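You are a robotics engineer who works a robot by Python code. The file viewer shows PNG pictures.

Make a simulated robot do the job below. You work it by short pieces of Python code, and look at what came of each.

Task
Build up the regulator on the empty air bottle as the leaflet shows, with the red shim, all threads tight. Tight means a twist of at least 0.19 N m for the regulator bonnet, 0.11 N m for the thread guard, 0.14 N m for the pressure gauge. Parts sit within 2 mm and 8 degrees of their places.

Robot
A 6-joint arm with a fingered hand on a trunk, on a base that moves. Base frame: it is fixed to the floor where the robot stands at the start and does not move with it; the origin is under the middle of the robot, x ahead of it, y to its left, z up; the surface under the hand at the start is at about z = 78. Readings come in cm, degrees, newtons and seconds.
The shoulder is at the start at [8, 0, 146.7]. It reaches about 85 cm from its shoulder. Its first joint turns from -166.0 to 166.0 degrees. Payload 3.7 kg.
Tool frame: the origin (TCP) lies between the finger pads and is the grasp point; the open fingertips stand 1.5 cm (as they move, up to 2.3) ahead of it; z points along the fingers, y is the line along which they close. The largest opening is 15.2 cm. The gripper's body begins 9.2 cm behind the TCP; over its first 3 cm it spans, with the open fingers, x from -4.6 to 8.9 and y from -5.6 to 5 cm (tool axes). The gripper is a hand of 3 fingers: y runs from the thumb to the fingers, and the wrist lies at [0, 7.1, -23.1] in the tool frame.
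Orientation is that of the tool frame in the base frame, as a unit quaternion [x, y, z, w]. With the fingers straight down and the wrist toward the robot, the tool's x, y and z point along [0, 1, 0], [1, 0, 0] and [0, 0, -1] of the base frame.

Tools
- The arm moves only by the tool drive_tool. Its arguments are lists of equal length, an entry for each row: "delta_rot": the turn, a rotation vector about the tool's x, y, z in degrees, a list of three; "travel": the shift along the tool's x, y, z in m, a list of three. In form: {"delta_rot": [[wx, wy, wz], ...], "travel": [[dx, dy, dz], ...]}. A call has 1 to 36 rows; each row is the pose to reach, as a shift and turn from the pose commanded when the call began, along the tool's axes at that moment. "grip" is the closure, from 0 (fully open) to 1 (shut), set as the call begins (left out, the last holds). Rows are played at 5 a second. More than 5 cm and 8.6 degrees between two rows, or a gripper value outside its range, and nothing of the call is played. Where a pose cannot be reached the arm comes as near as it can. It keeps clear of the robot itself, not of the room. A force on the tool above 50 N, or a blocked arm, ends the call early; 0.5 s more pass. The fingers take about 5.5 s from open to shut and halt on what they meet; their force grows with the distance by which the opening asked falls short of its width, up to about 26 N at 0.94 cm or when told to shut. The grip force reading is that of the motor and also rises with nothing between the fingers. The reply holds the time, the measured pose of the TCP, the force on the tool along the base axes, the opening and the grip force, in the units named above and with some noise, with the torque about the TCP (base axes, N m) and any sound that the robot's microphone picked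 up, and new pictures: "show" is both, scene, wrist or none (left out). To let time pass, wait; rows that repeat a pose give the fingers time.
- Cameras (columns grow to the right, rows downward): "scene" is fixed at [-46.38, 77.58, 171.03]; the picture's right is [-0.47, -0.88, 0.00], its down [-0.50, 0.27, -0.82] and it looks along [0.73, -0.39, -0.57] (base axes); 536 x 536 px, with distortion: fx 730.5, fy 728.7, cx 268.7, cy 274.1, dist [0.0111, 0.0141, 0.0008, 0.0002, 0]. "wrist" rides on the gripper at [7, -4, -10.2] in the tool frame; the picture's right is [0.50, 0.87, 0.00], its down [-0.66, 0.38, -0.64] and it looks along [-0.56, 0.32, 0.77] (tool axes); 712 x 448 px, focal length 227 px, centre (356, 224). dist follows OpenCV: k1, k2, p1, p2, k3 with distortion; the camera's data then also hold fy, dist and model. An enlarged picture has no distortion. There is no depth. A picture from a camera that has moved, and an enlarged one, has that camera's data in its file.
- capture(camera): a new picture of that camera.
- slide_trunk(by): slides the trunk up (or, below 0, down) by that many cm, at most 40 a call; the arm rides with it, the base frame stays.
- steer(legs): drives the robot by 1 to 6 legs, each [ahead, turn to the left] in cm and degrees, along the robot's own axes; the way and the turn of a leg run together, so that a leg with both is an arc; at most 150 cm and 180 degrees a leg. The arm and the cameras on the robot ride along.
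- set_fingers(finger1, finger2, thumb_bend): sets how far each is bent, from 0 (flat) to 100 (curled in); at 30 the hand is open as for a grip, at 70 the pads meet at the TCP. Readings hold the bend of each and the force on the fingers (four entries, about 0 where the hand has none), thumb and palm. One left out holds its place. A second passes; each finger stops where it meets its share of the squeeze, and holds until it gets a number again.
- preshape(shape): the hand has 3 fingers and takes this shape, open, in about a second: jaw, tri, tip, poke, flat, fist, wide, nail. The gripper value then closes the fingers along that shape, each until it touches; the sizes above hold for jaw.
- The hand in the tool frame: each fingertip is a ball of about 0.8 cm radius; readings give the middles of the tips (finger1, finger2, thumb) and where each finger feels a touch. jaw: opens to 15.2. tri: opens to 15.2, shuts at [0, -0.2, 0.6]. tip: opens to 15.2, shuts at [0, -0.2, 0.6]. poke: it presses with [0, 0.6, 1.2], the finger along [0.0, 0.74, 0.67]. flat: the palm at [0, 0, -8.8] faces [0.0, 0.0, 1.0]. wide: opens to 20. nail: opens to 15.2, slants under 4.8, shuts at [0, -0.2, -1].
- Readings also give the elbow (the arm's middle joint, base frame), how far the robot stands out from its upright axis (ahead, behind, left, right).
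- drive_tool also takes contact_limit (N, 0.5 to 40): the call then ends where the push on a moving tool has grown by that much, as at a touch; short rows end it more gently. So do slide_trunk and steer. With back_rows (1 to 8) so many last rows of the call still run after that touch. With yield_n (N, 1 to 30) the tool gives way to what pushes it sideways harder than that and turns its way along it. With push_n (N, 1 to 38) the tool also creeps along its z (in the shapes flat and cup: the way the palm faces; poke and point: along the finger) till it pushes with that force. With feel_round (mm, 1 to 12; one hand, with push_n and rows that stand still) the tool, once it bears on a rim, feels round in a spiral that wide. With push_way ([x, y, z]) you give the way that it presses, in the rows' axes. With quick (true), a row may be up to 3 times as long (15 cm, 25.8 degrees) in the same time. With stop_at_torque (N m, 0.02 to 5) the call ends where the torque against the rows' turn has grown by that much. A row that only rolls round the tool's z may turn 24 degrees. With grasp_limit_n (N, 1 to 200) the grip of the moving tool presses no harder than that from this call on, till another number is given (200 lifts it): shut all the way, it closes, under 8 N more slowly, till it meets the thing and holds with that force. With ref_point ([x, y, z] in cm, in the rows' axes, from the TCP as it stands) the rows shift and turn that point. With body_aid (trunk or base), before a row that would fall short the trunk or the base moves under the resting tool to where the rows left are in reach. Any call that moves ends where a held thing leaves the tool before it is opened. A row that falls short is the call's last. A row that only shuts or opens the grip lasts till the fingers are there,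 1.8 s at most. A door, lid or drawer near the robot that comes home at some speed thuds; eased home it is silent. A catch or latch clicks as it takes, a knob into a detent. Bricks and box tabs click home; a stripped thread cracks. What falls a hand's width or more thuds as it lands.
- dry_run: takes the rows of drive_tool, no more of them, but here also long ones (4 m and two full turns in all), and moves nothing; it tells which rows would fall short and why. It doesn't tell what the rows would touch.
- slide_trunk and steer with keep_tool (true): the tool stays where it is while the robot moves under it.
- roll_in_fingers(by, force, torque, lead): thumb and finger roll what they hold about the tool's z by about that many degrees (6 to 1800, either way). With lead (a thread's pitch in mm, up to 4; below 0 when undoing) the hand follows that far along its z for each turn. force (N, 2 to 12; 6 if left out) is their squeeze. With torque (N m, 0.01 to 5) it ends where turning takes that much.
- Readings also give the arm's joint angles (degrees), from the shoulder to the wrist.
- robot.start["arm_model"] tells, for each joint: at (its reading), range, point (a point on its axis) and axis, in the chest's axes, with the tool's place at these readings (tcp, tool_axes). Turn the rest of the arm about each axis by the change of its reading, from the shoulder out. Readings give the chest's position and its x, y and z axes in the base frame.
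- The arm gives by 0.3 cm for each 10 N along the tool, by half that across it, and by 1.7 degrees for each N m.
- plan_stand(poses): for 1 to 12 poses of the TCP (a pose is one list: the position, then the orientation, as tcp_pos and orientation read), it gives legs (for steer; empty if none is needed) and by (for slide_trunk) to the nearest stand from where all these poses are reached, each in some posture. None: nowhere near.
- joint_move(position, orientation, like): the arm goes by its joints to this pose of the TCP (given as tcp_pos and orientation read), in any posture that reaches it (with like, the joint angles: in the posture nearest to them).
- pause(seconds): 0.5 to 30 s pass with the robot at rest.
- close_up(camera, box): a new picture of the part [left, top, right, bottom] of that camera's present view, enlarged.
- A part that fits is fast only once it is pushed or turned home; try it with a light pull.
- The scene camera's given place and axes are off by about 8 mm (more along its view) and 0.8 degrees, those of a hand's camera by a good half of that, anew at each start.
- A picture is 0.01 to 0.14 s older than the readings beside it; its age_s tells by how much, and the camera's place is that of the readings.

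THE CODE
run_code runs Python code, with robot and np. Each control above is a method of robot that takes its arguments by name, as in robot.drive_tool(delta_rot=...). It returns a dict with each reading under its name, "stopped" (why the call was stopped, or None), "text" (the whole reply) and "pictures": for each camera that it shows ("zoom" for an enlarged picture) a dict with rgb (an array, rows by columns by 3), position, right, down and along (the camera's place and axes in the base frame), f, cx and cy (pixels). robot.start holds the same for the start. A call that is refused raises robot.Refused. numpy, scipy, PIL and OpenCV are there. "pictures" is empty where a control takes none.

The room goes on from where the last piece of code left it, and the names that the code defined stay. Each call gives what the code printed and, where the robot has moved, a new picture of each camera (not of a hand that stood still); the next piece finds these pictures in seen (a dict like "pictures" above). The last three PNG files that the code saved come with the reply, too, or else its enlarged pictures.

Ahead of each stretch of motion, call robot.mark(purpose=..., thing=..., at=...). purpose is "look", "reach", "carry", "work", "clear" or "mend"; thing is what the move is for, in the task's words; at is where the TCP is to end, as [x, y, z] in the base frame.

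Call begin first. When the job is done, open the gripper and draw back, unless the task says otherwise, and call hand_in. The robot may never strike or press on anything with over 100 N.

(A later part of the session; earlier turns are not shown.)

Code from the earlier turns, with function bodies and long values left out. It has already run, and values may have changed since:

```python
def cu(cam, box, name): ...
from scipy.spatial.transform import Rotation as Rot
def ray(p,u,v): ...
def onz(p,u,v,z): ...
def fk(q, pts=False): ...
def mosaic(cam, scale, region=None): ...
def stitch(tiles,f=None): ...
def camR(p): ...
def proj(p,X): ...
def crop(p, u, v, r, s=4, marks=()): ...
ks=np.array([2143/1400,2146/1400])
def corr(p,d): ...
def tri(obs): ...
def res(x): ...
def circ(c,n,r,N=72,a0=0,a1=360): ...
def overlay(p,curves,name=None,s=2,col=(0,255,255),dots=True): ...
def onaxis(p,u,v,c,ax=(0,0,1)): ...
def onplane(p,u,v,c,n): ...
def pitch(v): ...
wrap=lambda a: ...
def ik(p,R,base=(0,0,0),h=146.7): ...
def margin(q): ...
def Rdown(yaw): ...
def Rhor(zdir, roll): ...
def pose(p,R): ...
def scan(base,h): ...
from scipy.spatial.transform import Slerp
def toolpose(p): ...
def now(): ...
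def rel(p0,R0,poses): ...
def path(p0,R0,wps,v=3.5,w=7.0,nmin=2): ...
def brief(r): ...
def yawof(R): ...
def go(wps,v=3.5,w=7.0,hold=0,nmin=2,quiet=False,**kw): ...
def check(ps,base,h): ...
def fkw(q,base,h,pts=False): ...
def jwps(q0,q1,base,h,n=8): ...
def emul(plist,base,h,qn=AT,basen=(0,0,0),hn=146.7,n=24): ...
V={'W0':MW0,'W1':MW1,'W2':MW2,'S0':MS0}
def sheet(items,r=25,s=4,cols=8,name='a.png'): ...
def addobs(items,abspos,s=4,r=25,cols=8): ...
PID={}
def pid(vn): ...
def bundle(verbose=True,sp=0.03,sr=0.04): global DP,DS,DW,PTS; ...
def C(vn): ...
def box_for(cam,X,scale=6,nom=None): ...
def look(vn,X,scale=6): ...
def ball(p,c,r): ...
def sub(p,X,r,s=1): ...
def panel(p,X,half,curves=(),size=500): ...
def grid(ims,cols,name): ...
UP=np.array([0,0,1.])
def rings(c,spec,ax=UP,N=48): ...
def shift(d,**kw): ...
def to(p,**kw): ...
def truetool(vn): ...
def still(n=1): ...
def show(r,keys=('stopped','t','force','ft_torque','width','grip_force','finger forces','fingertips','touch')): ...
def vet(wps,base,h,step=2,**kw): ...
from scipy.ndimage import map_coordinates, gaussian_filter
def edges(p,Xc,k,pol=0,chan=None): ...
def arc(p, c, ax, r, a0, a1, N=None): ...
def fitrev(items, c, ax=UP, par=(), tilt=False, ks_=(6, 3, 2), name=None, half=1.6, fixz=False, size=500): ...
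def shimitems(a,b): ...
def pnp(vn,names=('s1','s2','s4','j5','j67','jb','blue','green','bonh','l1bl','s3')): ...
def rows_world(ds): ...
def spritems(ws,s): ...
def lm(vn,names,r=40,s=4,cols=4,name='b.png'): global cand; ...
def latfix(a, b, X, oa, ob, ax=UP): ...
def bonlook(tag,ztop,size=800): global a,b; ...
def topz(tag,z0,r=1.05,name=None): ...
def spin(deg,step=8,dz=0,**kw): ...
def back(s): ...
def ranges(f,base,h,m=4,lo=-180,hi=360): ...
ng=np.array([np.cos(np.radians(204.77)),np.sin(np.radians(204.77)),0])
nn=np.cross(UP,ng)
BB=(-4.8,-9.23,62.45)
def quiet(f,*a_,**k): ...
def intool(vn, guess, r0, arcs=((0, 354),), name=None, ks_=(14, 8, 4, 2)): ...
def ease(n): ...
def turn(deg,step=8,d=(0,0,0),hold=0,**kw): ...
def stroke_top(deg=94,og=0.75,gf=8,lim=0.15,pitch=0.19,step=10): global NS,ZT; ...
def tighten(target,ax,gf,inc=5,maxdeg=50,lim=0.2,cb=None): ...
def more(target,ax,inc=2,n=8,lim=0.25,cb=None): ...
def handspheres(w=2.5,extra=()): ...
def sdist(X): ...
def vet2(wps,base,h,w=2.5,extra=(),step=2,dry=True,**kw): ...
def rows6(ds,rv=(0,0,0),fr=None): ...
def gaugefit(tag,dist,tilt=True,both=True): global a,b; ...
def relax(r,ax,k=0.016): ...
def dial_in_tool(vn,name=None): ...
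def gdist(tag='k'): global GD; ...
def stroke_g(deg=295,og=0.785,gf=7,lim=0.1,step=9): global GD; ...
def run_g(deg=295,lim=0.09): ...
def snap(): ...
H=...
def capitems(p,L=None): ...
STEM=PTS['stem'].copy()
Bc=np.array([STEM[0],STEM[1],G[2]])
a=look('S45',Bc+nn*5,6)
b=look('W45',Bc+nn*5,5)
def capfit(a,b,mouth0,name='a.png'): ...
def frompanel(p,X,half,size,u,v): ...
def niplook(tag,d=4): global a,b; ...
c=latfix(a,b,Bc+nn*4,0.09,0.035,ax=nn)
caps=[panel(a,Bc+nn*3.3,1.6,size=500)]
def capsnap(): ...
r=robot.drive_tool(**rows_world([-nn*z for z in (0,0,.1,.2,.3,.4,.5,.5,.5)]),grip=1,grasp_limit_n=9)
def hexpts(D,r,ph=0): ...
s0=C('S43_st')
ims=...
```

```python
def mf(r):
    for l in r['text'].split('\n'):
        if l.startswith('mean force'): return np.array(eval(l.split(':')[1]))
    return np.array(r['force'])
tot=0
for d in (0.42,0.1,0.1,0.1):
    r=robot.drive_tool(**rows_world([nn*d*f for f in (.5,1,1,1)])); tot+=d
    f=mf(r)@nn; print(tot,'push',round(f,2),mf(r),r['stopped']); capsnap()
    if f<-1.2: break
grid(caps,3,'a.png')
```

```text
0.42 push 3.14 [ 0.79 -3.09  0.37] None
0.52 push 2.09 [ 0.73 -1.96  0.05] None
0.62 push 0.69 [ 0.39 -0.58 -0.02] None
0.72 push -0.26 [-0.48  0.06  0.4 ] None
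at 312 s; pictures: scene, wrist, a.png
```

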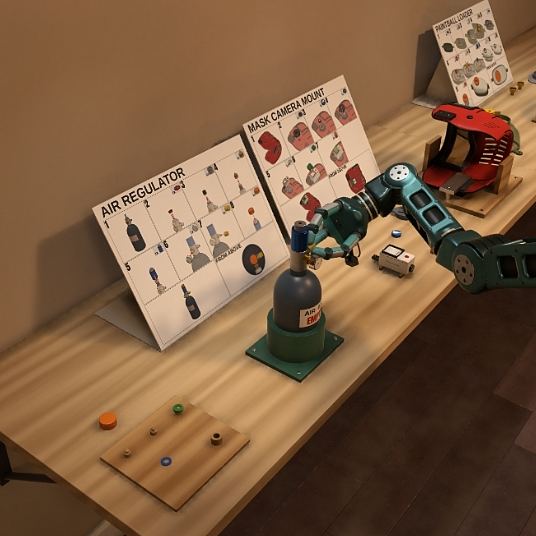

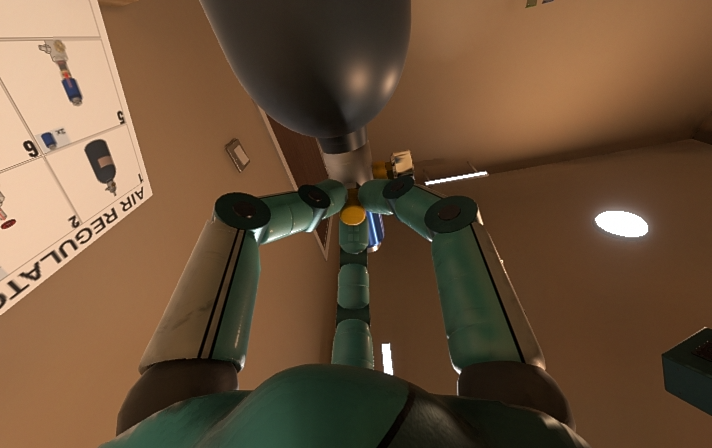

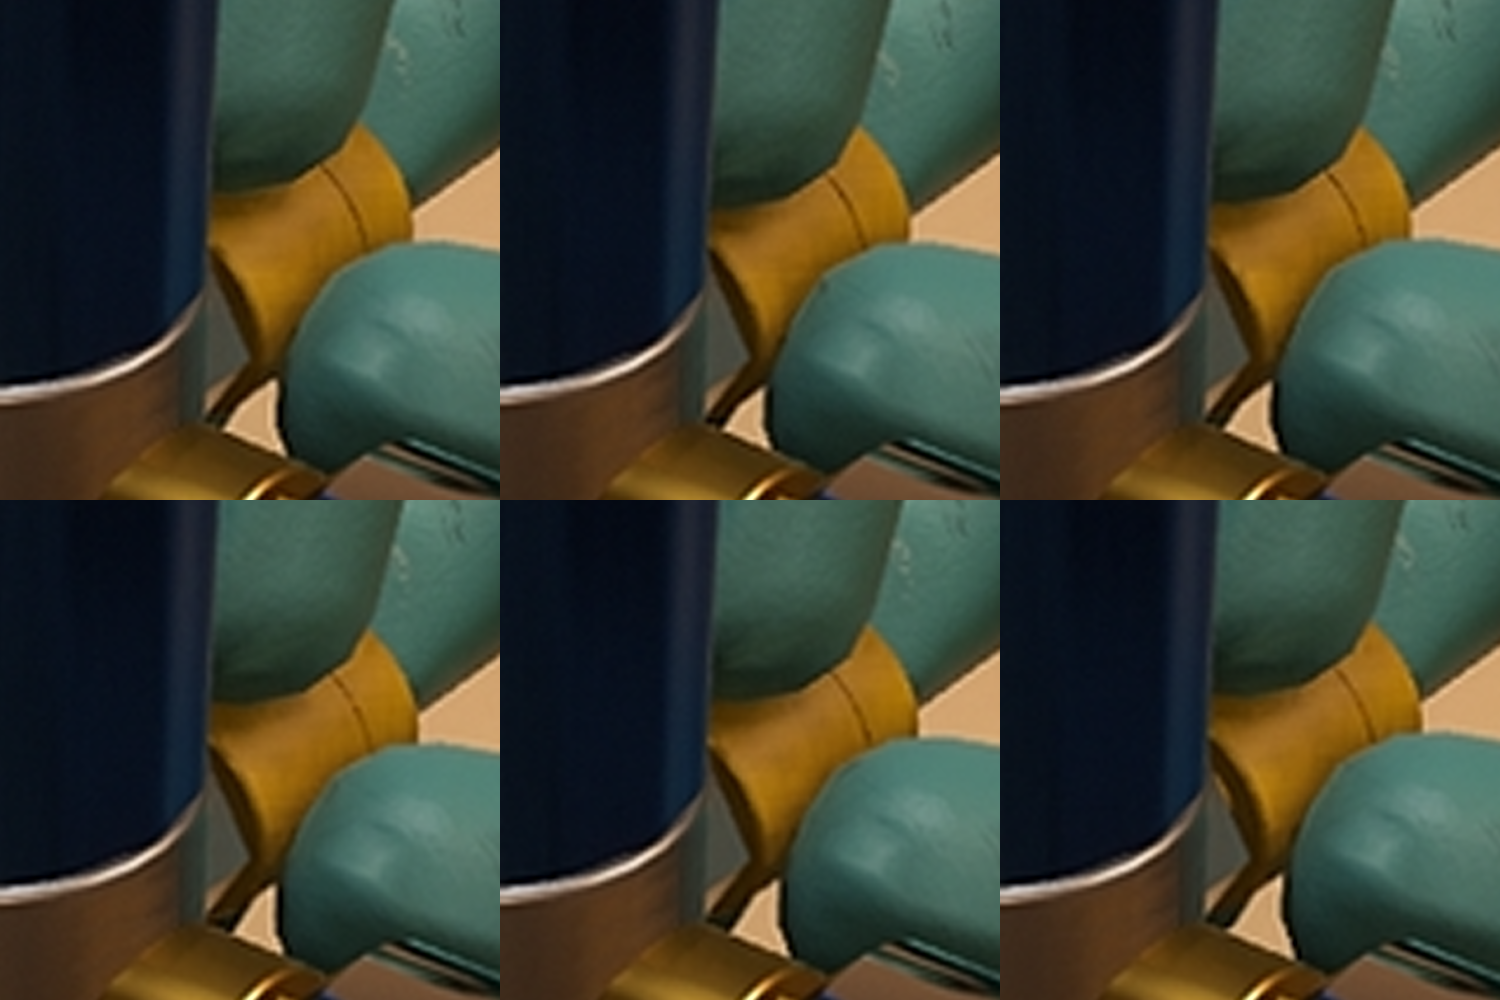

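```python
caps=[caps[1],caps[-1]]
r=robot.drive_tool(**rows_world([nn*.2*f for f in (.5,1,1,1,1)])); show(r)
print(mf(r)@nn); capsnap(); grid(caps,3,'a.png')
```

```text
t: 313.4
tcp_pos: [48.08, 17.46, 99.57]
force: [-0.5, 0.2, 0.2]
mean force: [-0.53, 0.05, 0.38]
ft_torque: [-0.03, 0.02, 0.0]
width: 1.13
grip_force: 9.0
bend: [68.0, 68.0, 67.0]
finger forces: [7.5, 8.1, 0.0, 0.0, 8.6, 0.0]
fingertips: [[1.16, 0.54, 0.58], [-1.06, 0.62, 0.63], [0.01, -1.34, 0.61]]
touch: [[0.56, 0.25, 0.61], [-0.64, 0.3, 0.53], [-0.12, -0.77, 0.5]]
joint angles: [66.2, 48.6, 0.0, 54.3, 64.3, -92.8, -132.7]
joints allow a turn about the tool's z of: [40.0, -40.0]
-0.26745750724501377
at 313 s; pictures: scene, wrist, a.png
```

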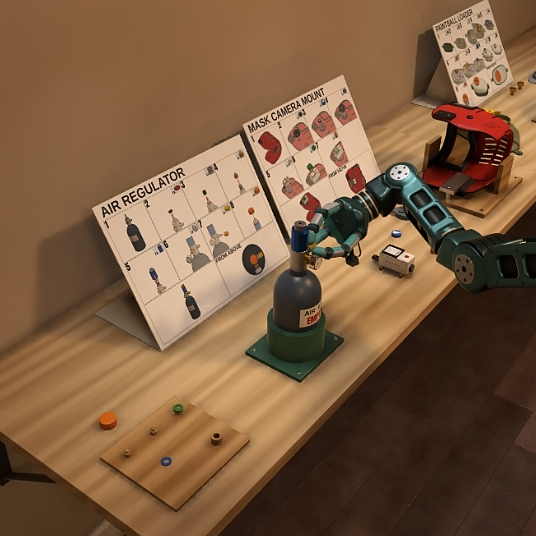

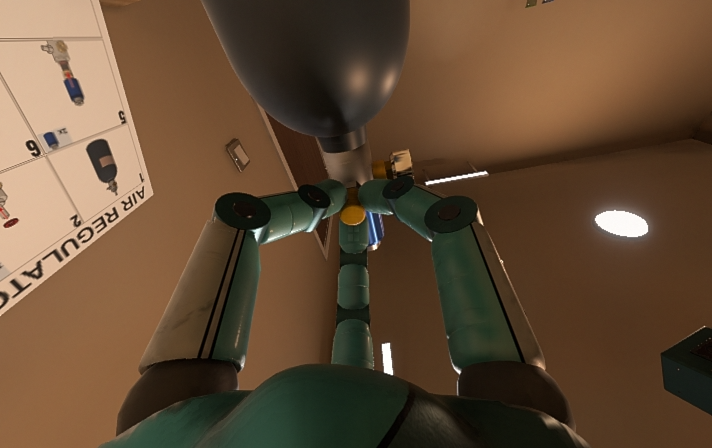

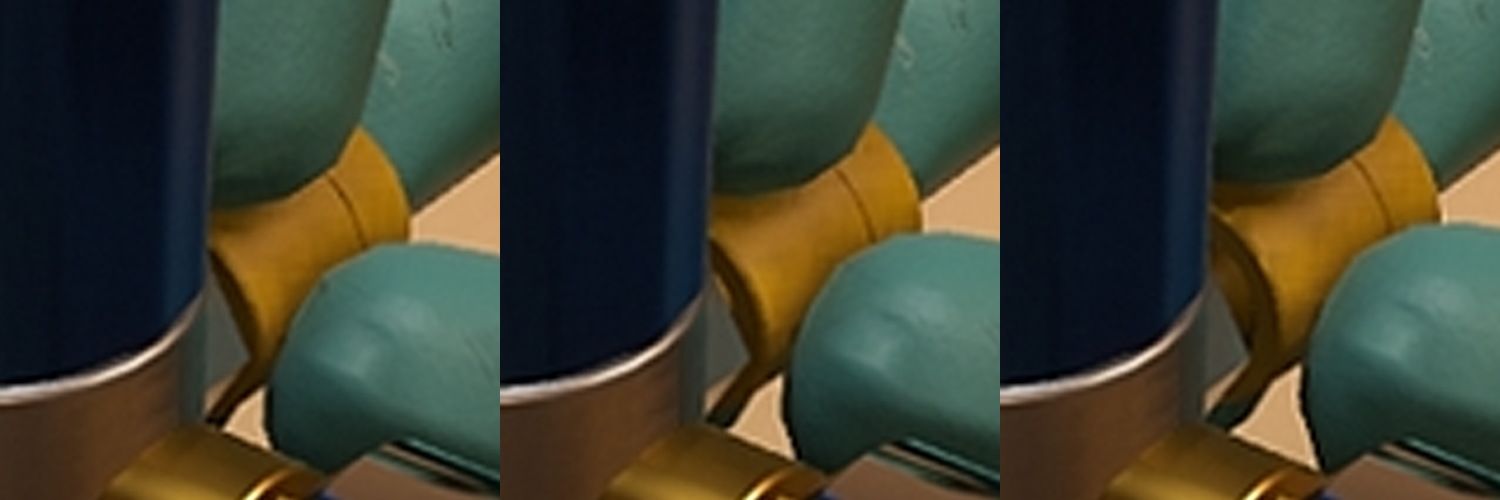

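```python
robot.mark(purpose='work',thing='yellow dust cap',at=(Bc+nn*3.7).round(2).tolist())
r=robot.drive_tool(**rows_world([nn*z for z in (.25,.7,1.05)])); brief(r); capsnap()
r=robot.drive_tool(**rows_world([-nn*z for z in (.15,.35,.6,.85,1.1,1.3,1.4)]),contact_limit=4,grip=1,grasp_limit_n=11); brief(r); capsnap()
if r['stopped'] is None:
    r=robot.drive_tool(**rows_world([-nn*z for z in (.2,.4,.6,.8,1.0,1.2,1.2,1.2,1.2)])); show(r); print('push',mf(r)@nn); capsnap()
grid(caps,3,'a.png'); niplook('49',3.3)
```

```text
{'stopped': None, 't': 314.5, 'tcp_pos': [48.37, 16.31, 99.59], 'force': [0.4, 0.3, 0.3], 'ft_torque': [0.0, 0.01, -0.02], 'width': 1.17, 'grip_force': 8.6, 'joint angles': [67.2, 50.0, 0.0, 51.6, 64.4, -93.1, -134.3]}
{'stopped': None, 't': 317.1, 'tcp_pos': [47.91, 17.67, 99.58], 'force': [0.3, -2.2, -1.4], 'ft_torque': [-0.02, 0.03, 0.02], 'width': 1.11, 'grip_force': 11.2, 'joint angles': [65.9, 48.3, 0.0, 55.3, 64.2, -92.8, -132.0]}
t: 319.4
tcp_pos: [47.73, 17.99, 99.61]
force: [6.1, -13.3, -1.4]
mean force: [5.6, -13.74, -1.12]
ft_torque: [-0.03, -0.03, 0.0]
width: 1.21
grip_force: 10.9
bend: [69.0, 68.0, 67.0]
finger forces: [11.1, 11.5, 0.0, 0.0, 13.8, 0.0]
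fingertips: [[1.0, 0.67, 0.55], [-1.14, 0.62, 0.58], [0.0, -1.27, 0.44]]
touch: [[0.63, 0.24, 0.49], [-0.69, 0.34, 0.45], [0.05, -0.81, 0.54]]
joint angles: [65.4, 47.2, 0.0, 57.5, 64.0, -92.5, -130.7]
joints allow a turn about the tool's z of: [50.0, -40.0]
heard: snap
push 14.822148084357787
at 319 s; pictures: scene, wrist, a.png, b.png
```

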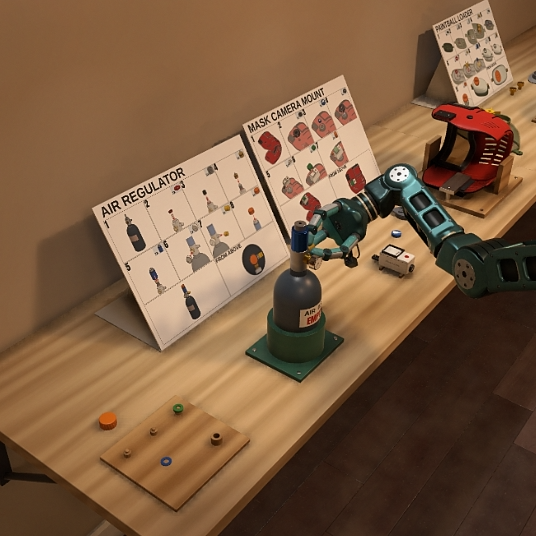

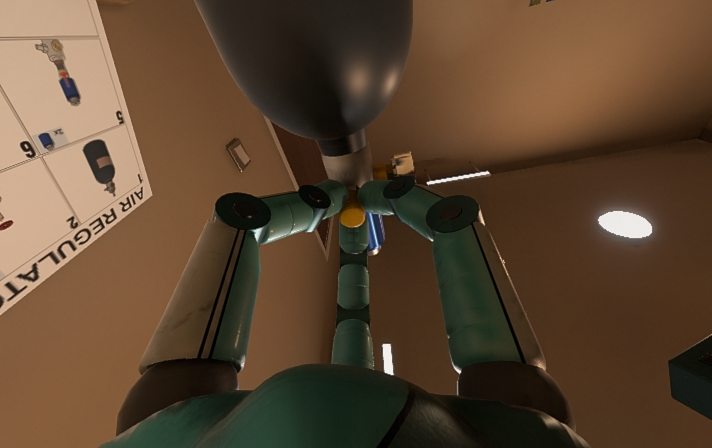

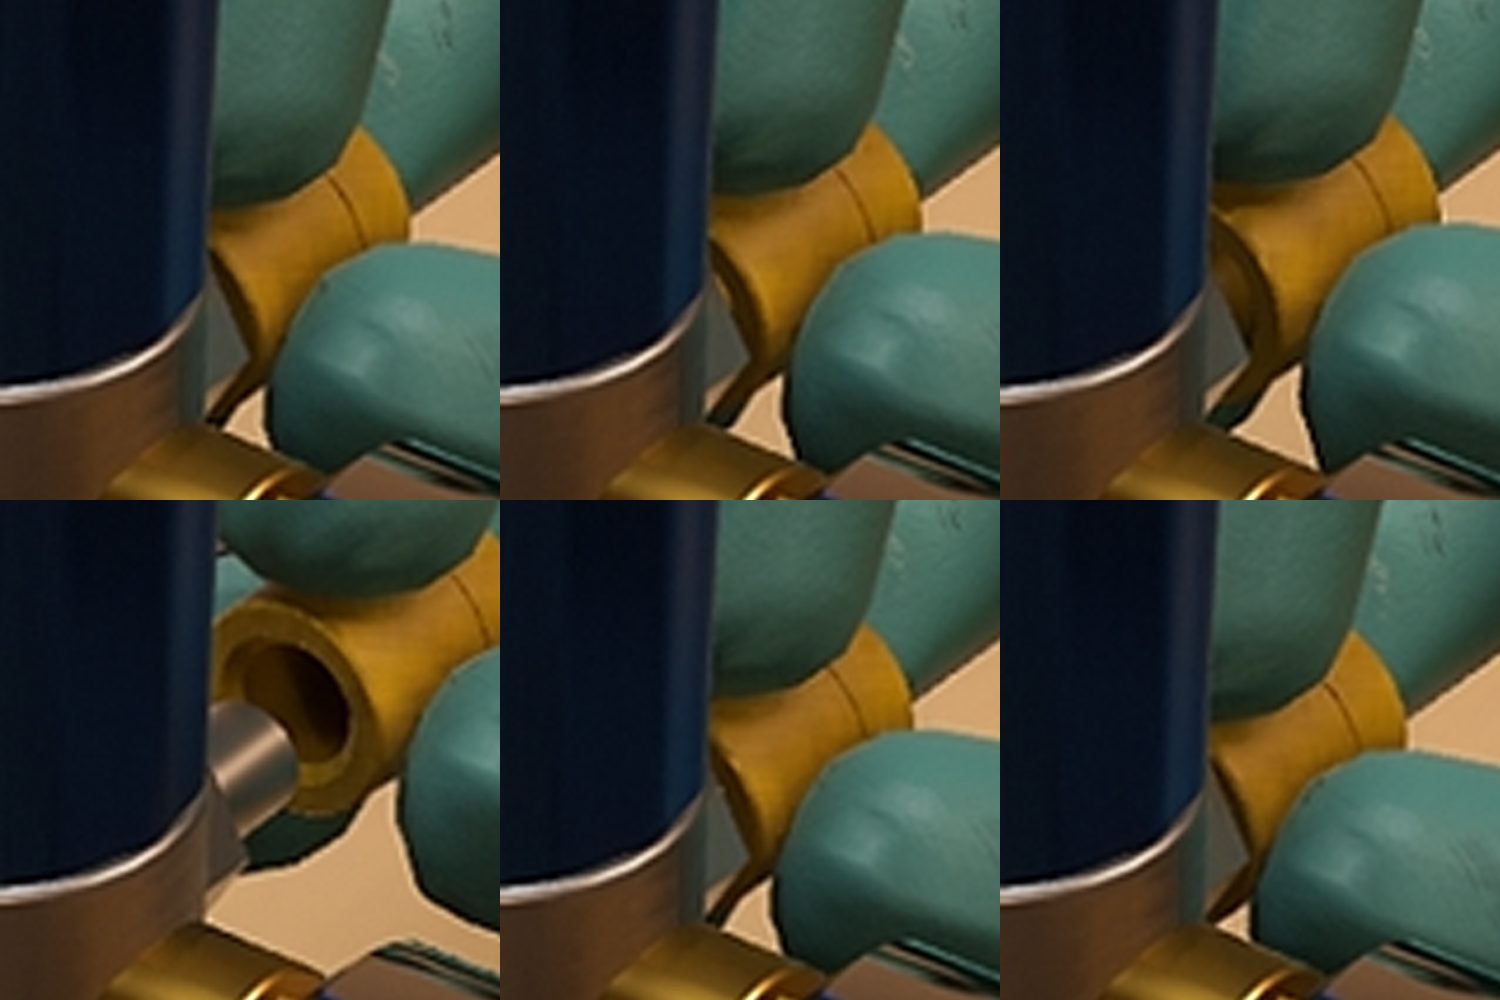

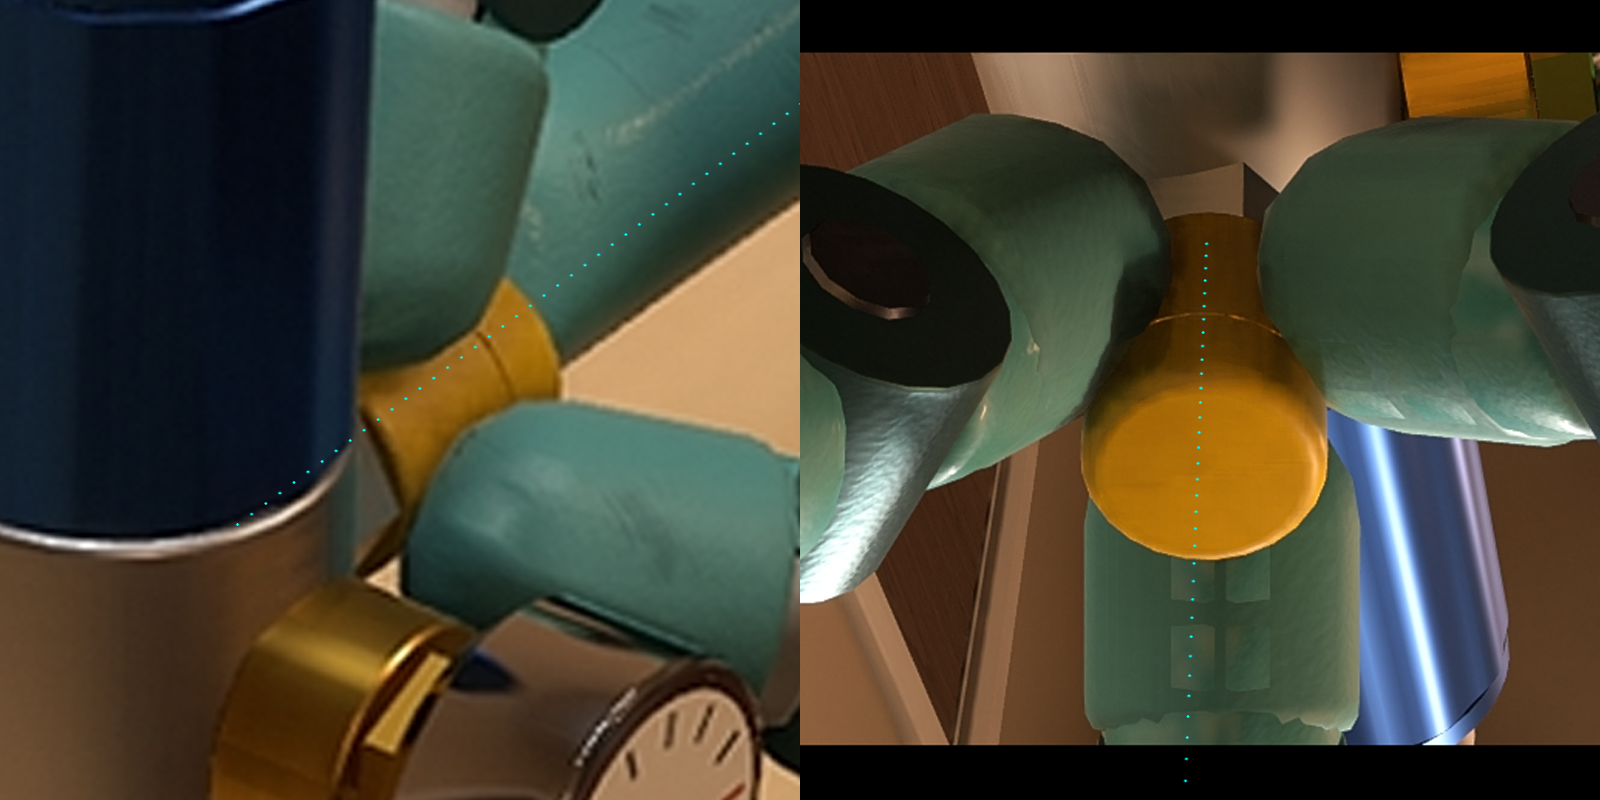

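```python
caps=[caps[-1]]; tot=0
for d in (1.33,0.14,0.12):
    r=robot.drive_tool(**rows_world([nn*d*f for f in ((.3,.7,1,1,1) if d>1 else (1,1,1))])); tot+=d
    f=mf(r)@nn; print(tot,'push',round(f,2),mf(r),r['stopped'],[l for l in r['text'].split('\n') if 'heard' in l]); capsnap()
    if f<-1.2: break
grid(caps,3,'a.png')
# earlier pictures: did the piston rest on the spring?
for k_ in list(V):
    if k_[0]=='S': PID[k_]='S0'
s1,s2,s3,s4=C('S9_st'),C('S14_st'),C('S20_st'),C('S14')
def zfit(p,z,r_,a0,a1,xy=None):
    xy=STEM[:2] if xy is None else xy
    zs=np.arange(z-.2,z+.2,.005); g=gaussian_filter(p['rgb'].astype(float),(.7,.7,0))
    def val(z_):
        uv=proj(p,arc(p,np.array([*xy,z_]),UP,r_,a0,a1)); return np.stack([map_coordinates(g[...,c_],[uv[:,1]-.5,uv[:,0]-.5],order=3) for c_ in range(3)],-1)
    Vv=np.array([val(z_) for z_ in zs]); gm=np.linalg.norm(np.gradient(Vv,axis=0),axis=2).mean(1); return zs[gm.argmax()]
zp=zfit(s3,105.6,.16,150,210); zb_=zfit(s3,103.6,.91,-50,50); zs_=zfit(s1,102.2,.88,110,140)
print('stem top',zfit(s1,104.3,.3,140,220),'pin',zp,'piston bottom',zb_,'shim top',zs_)
PIN=PTS['pin']; print('on board: pin',zfit(s4,PIN[2],.16,150,210,PIN[:2]),'bottom',zfit(s4,PIN[2]-2,.91,-40,50,PIN[:2]))
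X=np.array([STEM[0],STEM[1],103.3]); cur=[circ([*STEM[:2],zb_],UP,.79),circ([*STEM[:2],zs_],UP,.79)]
grid([panel(s2,X,2,cur,size=700),panel(s3,X,2,[circ([*STEM[:2],zb_],UP,.91)],size=700)],2,'b.png')
```

```text
1.33 push -1.45 [-1.17  1.06 -0.11] None []
stem top 104.30499999999981 pin 105.58999999999982 piston bottom 103.52499999999988 shim top 102.16499999999985
on board: pin 80.79935005198466 bottom 78.81435005198465
at 321 s; pictures: scene, wrist, a.png, b.png
```

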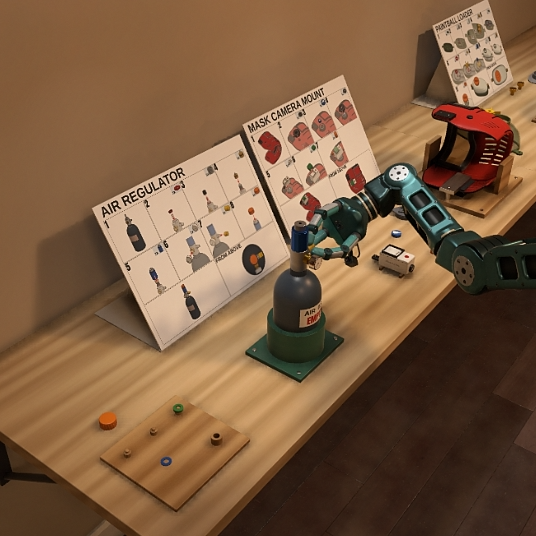

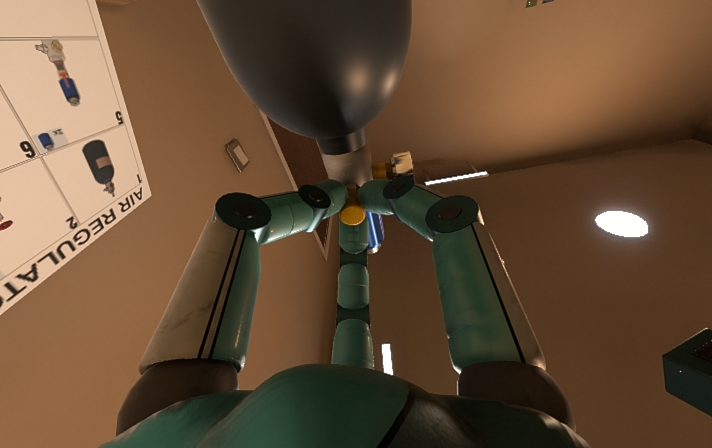

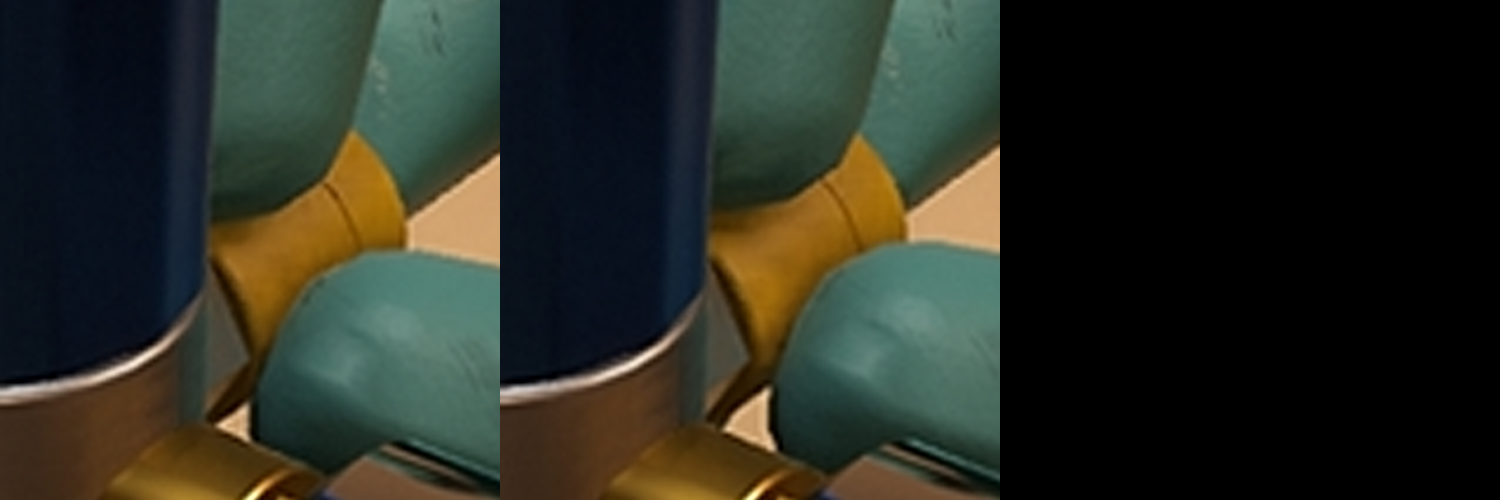

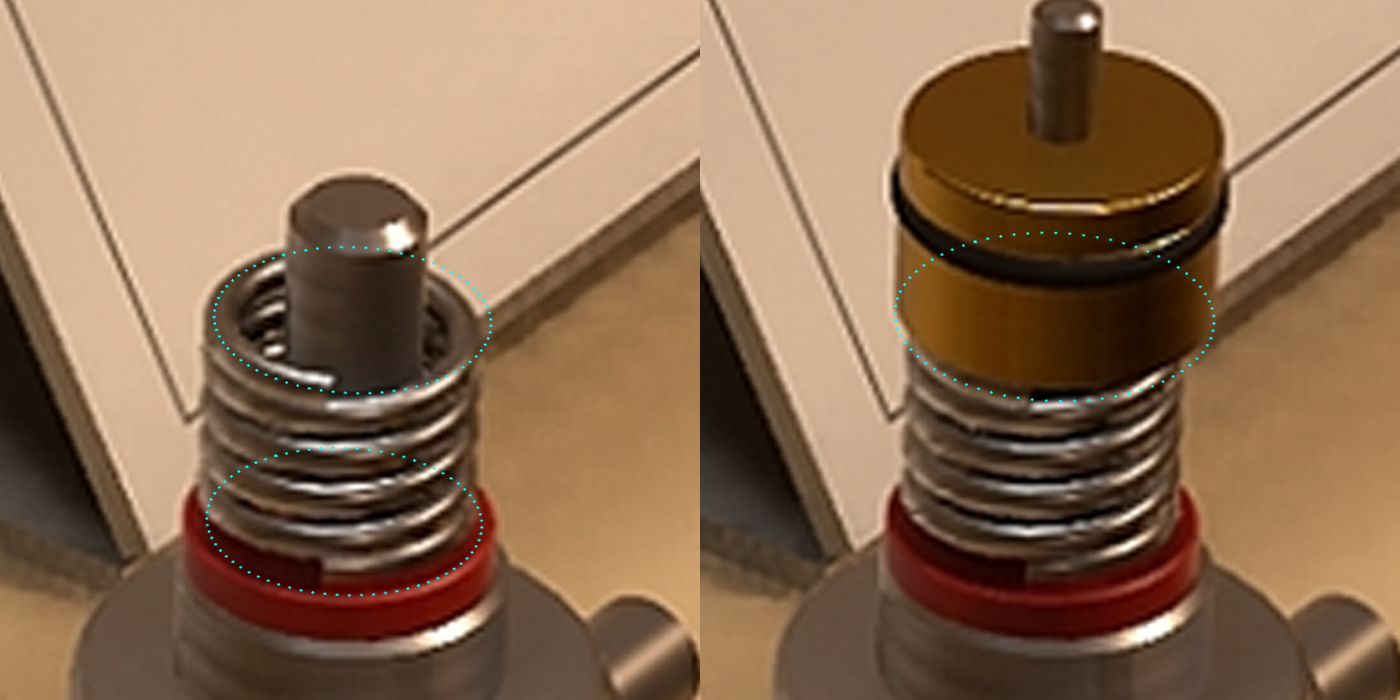

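```python
GU=tri([(C('W2'),1210,470),(C('S0'),281*ks[0],1093*ks[1])]); s_=look('S50',GU,6); PID['S50']='S0'; print(GU)
def guitems(p): return [(p,lambda q:(-.05,q[0]),120,240)]
GU,_,pr=fitrev(guitems(s_)+guitems(C('W33'))+guitems(C('W14'))+guitems(C('W2')),GU,par=(1.42,),ks_=(6,4,2))
gus=[(-.05,pr[0]),(-1.4,1.52)]
grid([panel(p,GU-UP*.5,2.8,rings(GU,gus)) for p in (s_,C('W33'),C('W2'))],3,'a.png')
fw=np.array([np.cos(np.radians(BB[2])),np.sin(np.radians(BB[2])),0]); BC=(BB[0]+15*fw[0],BB[1]+15*fw[1],BB[2])
check([((GU[0],GU[1],z),Rdown(y)) for y in (185,195,205) for z in (86,79.8)],BC,H)
p0,R0=now(); Rq=Rdown(195); sl=Slerp([0,1],Rot.from_matrix([R0,Rq])); pe=GU-15*fw; pe[2]=86
wps=[(p0+nn*3.5,R0),(Bc+nn*7.5+ng*4.5,sl(.06).as_matrix()),(Bc+nn*4+ng*11.5-UP*1.5,sl(.22).as_matrix()),(Bc-nn*5+ng*14.5-UP*4,sl(.45).as_matrix()),(Bc-nn*17+ng*10-UP*9,sl(.75).as_matrix()),(pe,Rq)]
vet2(wps,BB,H,w=3)
```

```text
[43.688 59.328 79.332]
centre [43.617 59.367 79.559] axis [-0.  0.  1.] par [1.384] med res 0.22
[43.6 59.4 86. ] (array([   5.,   57.,    0.,   48.,  -31.,  -79., -129.]), np.float64(36.1))
[43.6 59.4 79.8] (array([   5.,   57.,    0.,   34.,  -33.,  -67., -121.]), np.float64(32.1))
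[43.6 59.4 86. ] (array([   6.,   54.,    0.,   53.,  -26.,  -76., -140.]), np.float64(32.4))
[43.6 59.4 79.8] (array([   6.,   53.,    0.,   42.,  -28.,  -65., -134.]), np.float64(38.3))
[43.6 59.4 86. ] (array([   7.,   52.,    0.,   57.,  -20.,  -74., -150.]), np.float64(21.6))
[43.6 59.4 79.8] (array([   7.,   51.,    0.,   47.,  -21.,  -63., -146.]), np.float64(26.0))
[48.6 16.4 99.8] [  67.   51.    0.   50.   64.  -93. -135.] marg 22 clear 1.1 ('bottle', 4)
[46.6 12.7 99.7] [  71.   48.    0.   60.   63.  -99. -134.] marg 16 clear 3.2 ('bottle', 14)
[39.7 12.6 98.7] [  70.   37.    0.   89.   59. -109. -129.] marg 6 clear 4.3 ('bottle', 14)
[34.3 14.4 97.2] [  66.   31.    0.  108.   52. -115. -128.] marg 0 clear 4.8 ('bottle', 16)
[31.  19.6 95.6] [  53.   28.    0.  120.   38. -117. -129.] marg -2 clear 3.7 ('bottle', 17)
[30.3 25.4 93.4] [  38.   29.    0.  119.   19. -115. -135.] marg 0 clear 2.8 ('bottle', 0)
[30.1 31.7 90.9] [  23.   31.    0.  112.    0. -109. -141.] marg 6 clear 3.2 ('bottle', 3)
[31.2 37.6 88.8] [  13.   37.    0.   97.  -12. -100. -143.] marg 15 clear 6.2 ('bottle', 3)
[34.5 43.3 86.9] [   8.   46.    0.   72.  -21.  -86. -142.] marg 29 clear 6.4 ('table', 4)
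[36.7 46.1 86. ] [   6.   54.    0.   53.  -26.  -76. -140.] marg 32 clear 5.6 ('table', 4)
[36.7 46.1 86. ] [   6.   54.    0.   53.  -26.  -76. -140.] marg 32 clear 5.6 ('table', 4)
19 would fall short: row 8, 9, 10 (row 8: joint 5 at its end (1 is at the shoulder); short by 1.1 cm and 2.0 degrees; another posture of the arm reaches the last pose; with body_aid the robot looks for a place from which the rows are in reach)
at 321 s; pictures: scene, wrist, a.png
```

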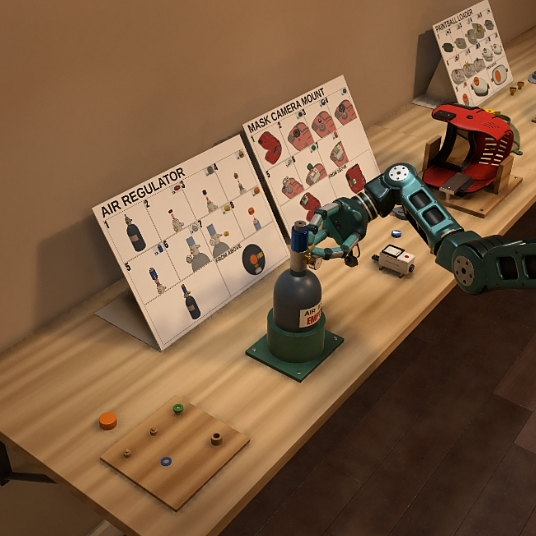

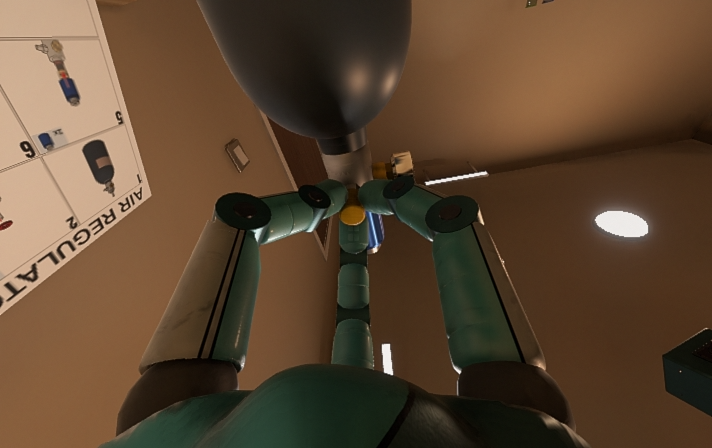

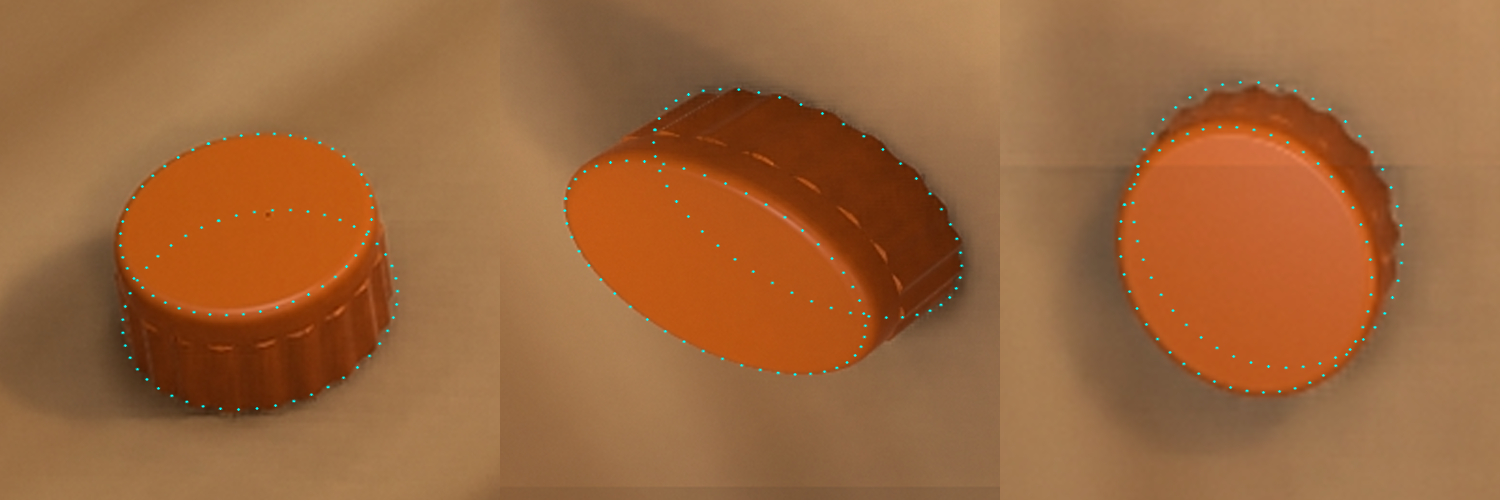

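```python
def rz(R,a_): return R@Rot.from_euler('z',a_,degrees=True).as_matrix()
wps=[(p0+nn*3.5,R0),(Bc+nn*7.5+ng*4.5-UP*.5,rz(sl(.05).as_matrix(),-5)),(Bc+nn*4.5+ng*11.5-UP*3.5,rz(sl(.18).as_matrix(),-10)),(Bc-nn*5+ng*15-UP*7,rz(sl(.38).as_matrix(),-10)),(Bc-nn*17+ng*11-UP*11,rz(sl(.7).as_matrix(),-5)),(pe,Rq)]
vet2(wps,BB,H,w=3)
```

```text
[48.7 16.3 99.8] [  67.   51.    0.   50.   64.  -93. -135.] marg 22 clear 1.2 ('bottle', 4)
[46.5 12.7 99.4] [  71.   47.    0.   60.   65.  -97. -137.] marg 18 clear 3.2 ('bottle', 14)
[39.9 12.3 97.1] [  72.   34.    0.   85.   64. -103. -137.] marg 12 clear 4.0 ('bottle', 15)
[34.2 14.  94.7] [  69.   26.    0.  104.   59. -106. -138.] marg 9 clear 4.0 ('bottle', 16)
[30.5 19.6 92.5] [  56.   21.    0.  116.   46. -106. -138.] marg 9 clear 3.5 ('bottle', 16)
[29.5 25.3 90.5] [  41.   22.    0.  119.   27. -105. -139.] marg 10 clear 2.8 ('bottle', 0)
[29.1 31.3 88.8] [  25.   26.    0.  113.    8. -103. -142.] marg 12 clear 2.9 ('bottle', 3)
[30.4 37.2 87.5] [  14.   33.    0.   99.   -8.  -97. -143.] marg 18 clear 5.5 ('bottle', 3)
[34.2 43.1 86.4] [   8.   45.    0.   73.  -20.  -86. -143.] marg 29 clear 5.9 ('table', 4)
[36.7 46.1 86. ] [   6.   54.    0.   53.  -26.  -76. -140.] marg 32 clear 5.6 ('table', 4)
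[36.7 46.1 86. ] [   6.   54.    0.   53.  -26.  -76. -140.] marg 32 clear 5.6 ('table', 4)
19 every row is in reach
at 321 s; pictures: scene, wrist
```

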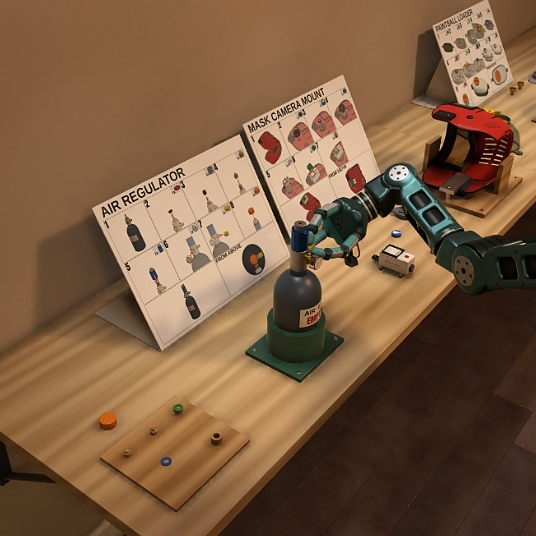

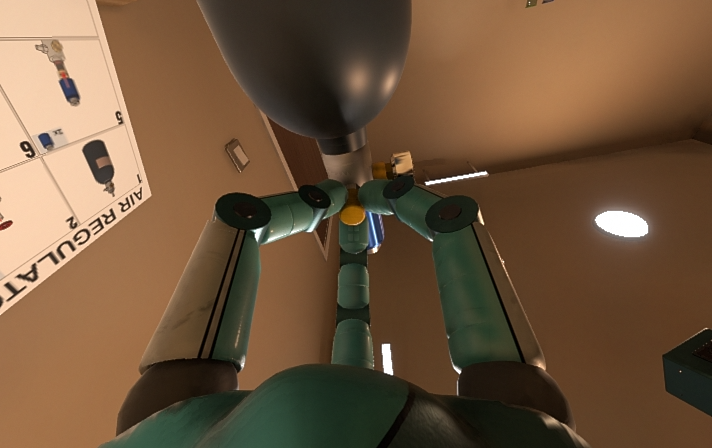

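```python
wps=[(p+ng*e,R) for (p,R),e in zip(wps,(0,0,1,1.5,1.5,0))]
print(robot.dry_run(**rel(p0,R0,path(p0,R0,wps,v=3)))['text'].split('\n')[0])
assert min(margin(ik(p,R,BB,H)[0]) for p,R in path(p0,R0,wps,v=3))>4
robot.mark(purpose='clear',thing='yellow dust cap',at=(p0+nn*3.5).round(1).tolist())
r=robot.drive_tool(**still(1),grip=0.83); brief(r)
robot.mark(purpose='reach',thing='thread guard',at=[43.62,59.37,79.85])
r=go(wps,v=3,quiet=True)
if r['stopped'] is None:
    r=robot.steer(legs=[[15,0]]); brief(r); print(r['chest position'],r['chest axes'],now()[0])
if r['stopped'] is None:
    r=go([((GU[0],GU[1],82.6),Rdown(195))],v=1.2,grip=0.71,quiet=True)
a=look('S51',GU,6); b=look('S51_st',Bc,6); w_=look('W51',GU,6); PID['S51']='S0'
grid([panel(a,GU,5,rings(GU,gus)),panel(b,Bc+ng,5),panel(w_,GU,2.5,rings(GU,gus))],3,'a.png')
```

```text
every row is in reach
{'stopped': None, 't': 322.5, 'tcp_pos': [47.78, 17.61, 99.61], 'force': [-1.5, 0.2, -0.5], 'ft_torque': [-0.01, 0.01, 0.02], 'width': 2.57, 'grip_force': 0.0, 'joint angles': [65.9, 48.3, 0.0, 55.1, 64.2, -92.8, -132.2]}
{'stopped': None, 't': 327.9, 'tcp_pos': [36.79, 46.07, 85.95], 'force': [0.9, -0.4, 0.2], 'ft_torque': [-0.03, 0.02, 0.01], 'width': 2.57, 'grip_force': 0.0, 'joint angles': [6.4, 54.3, 0.0, 52.5, -25.5, -76.1, -139.5]}
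now [36.719 46.222 86.216] err [0.04  0.153 0.216] rot err [ 0.151  0.304 -0.122]
{'stopped': None, 't': 329.9, 'tcp_pos': [43.73, 59.39, 86.03], 'force': [-0.2, 0.1, 0.0], 'ft_torque': [0.02, 0.03, 0.01], 'width': 2.57, 'grip_force': 0.1, 'joint angles': [6.4, 54.4, 0.0, 52.3, -25.5, -76.0, -139.5]}
[2.08, 4.02, 121.87] [[0.4618, 0.887, 0.0008], [-0.887, 0.4618, 0.0], [-0.0004, -0.0008, 1.0]] [43.545 59.352 86.093]
{'stopped': None, 't': 331.4, 'tcp_pos': [43.78, 59.6, 82.37], 'force': [0.3, 1.3, 0.3], 'ft_torque': [-0.01, 0.0, 0.0], 'width': 4.52, 'grip_force': 0.1, 'joint angles': [6.3, 53.6, 0.0, 46.3, -26.9, -69.8, -136.4]}
now [43.858 59.72  82.567] err [ 0.241  0.353 -0.033] rot err [-0.187 -0.147 -0.01 ]
at 331 s; pictures: scene, wrist, a.png
```

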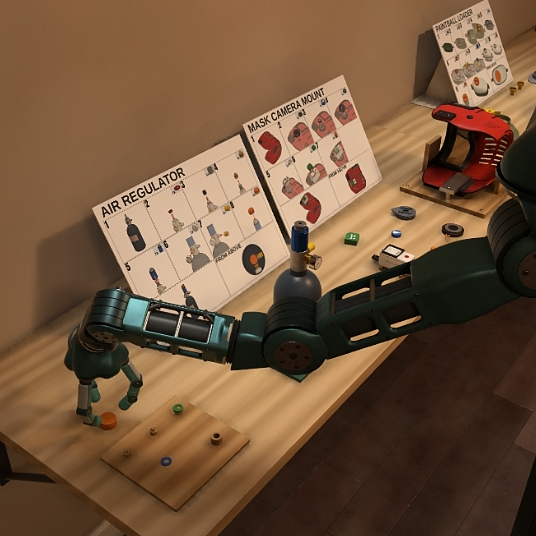

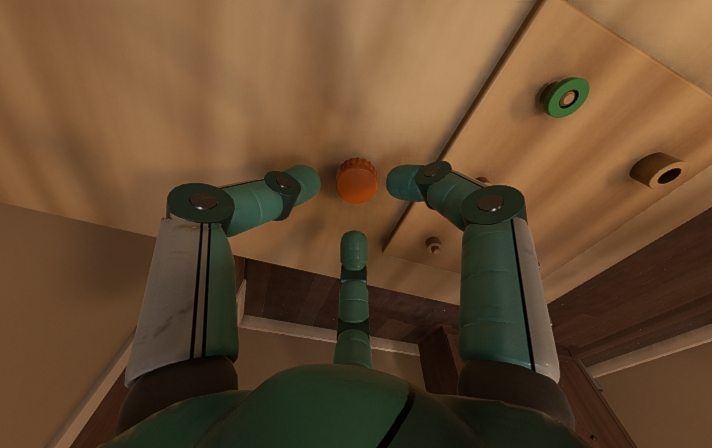

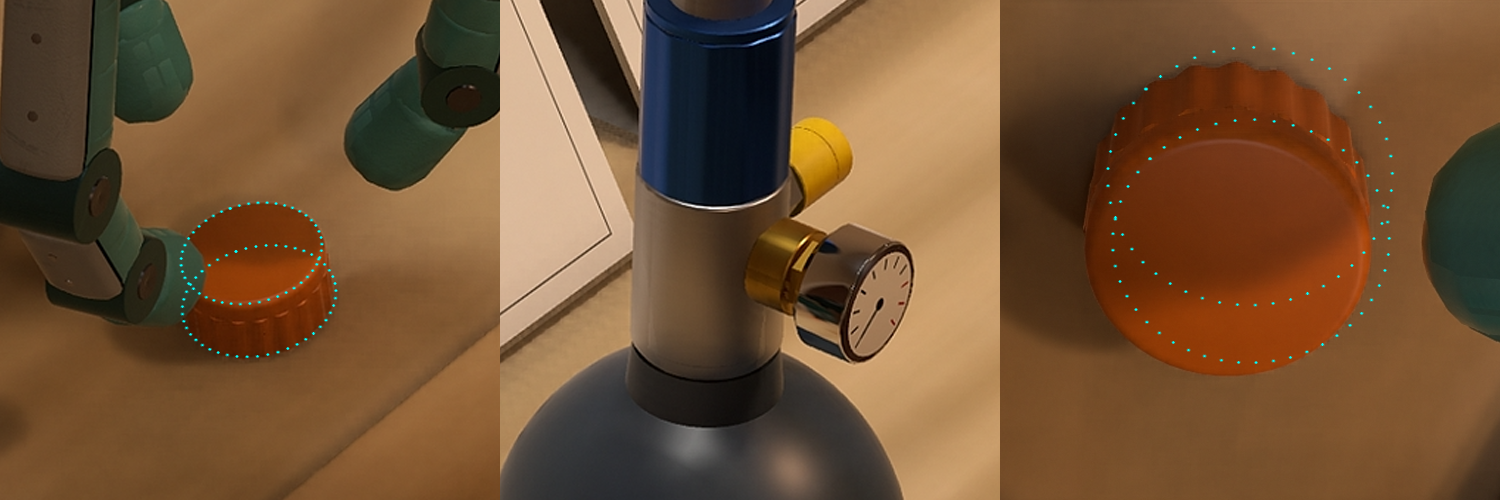

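```python
g0=onplane(*frompanel(w_,GU,2.5,500,228,264),GU,UP)
gW,_,_=fitrev([(w_,lambda q:(-.05,q[0]),110,250)],g0,par=(1.39,),fixz=True,ks_=(6,4,2),name='a.png',half=2.5)
V['W51_m']=stitch(mosaic('wrist',4,[356,0,712,336]))
lm('W51_m',('green','peg'),cols=2,r=60)
```

```text
centre [43.689 59.623 79.559] axis [-0. -0.  1.] par [1.424] med res 0.05
at 331 s; pictures: a.png, b.png
```

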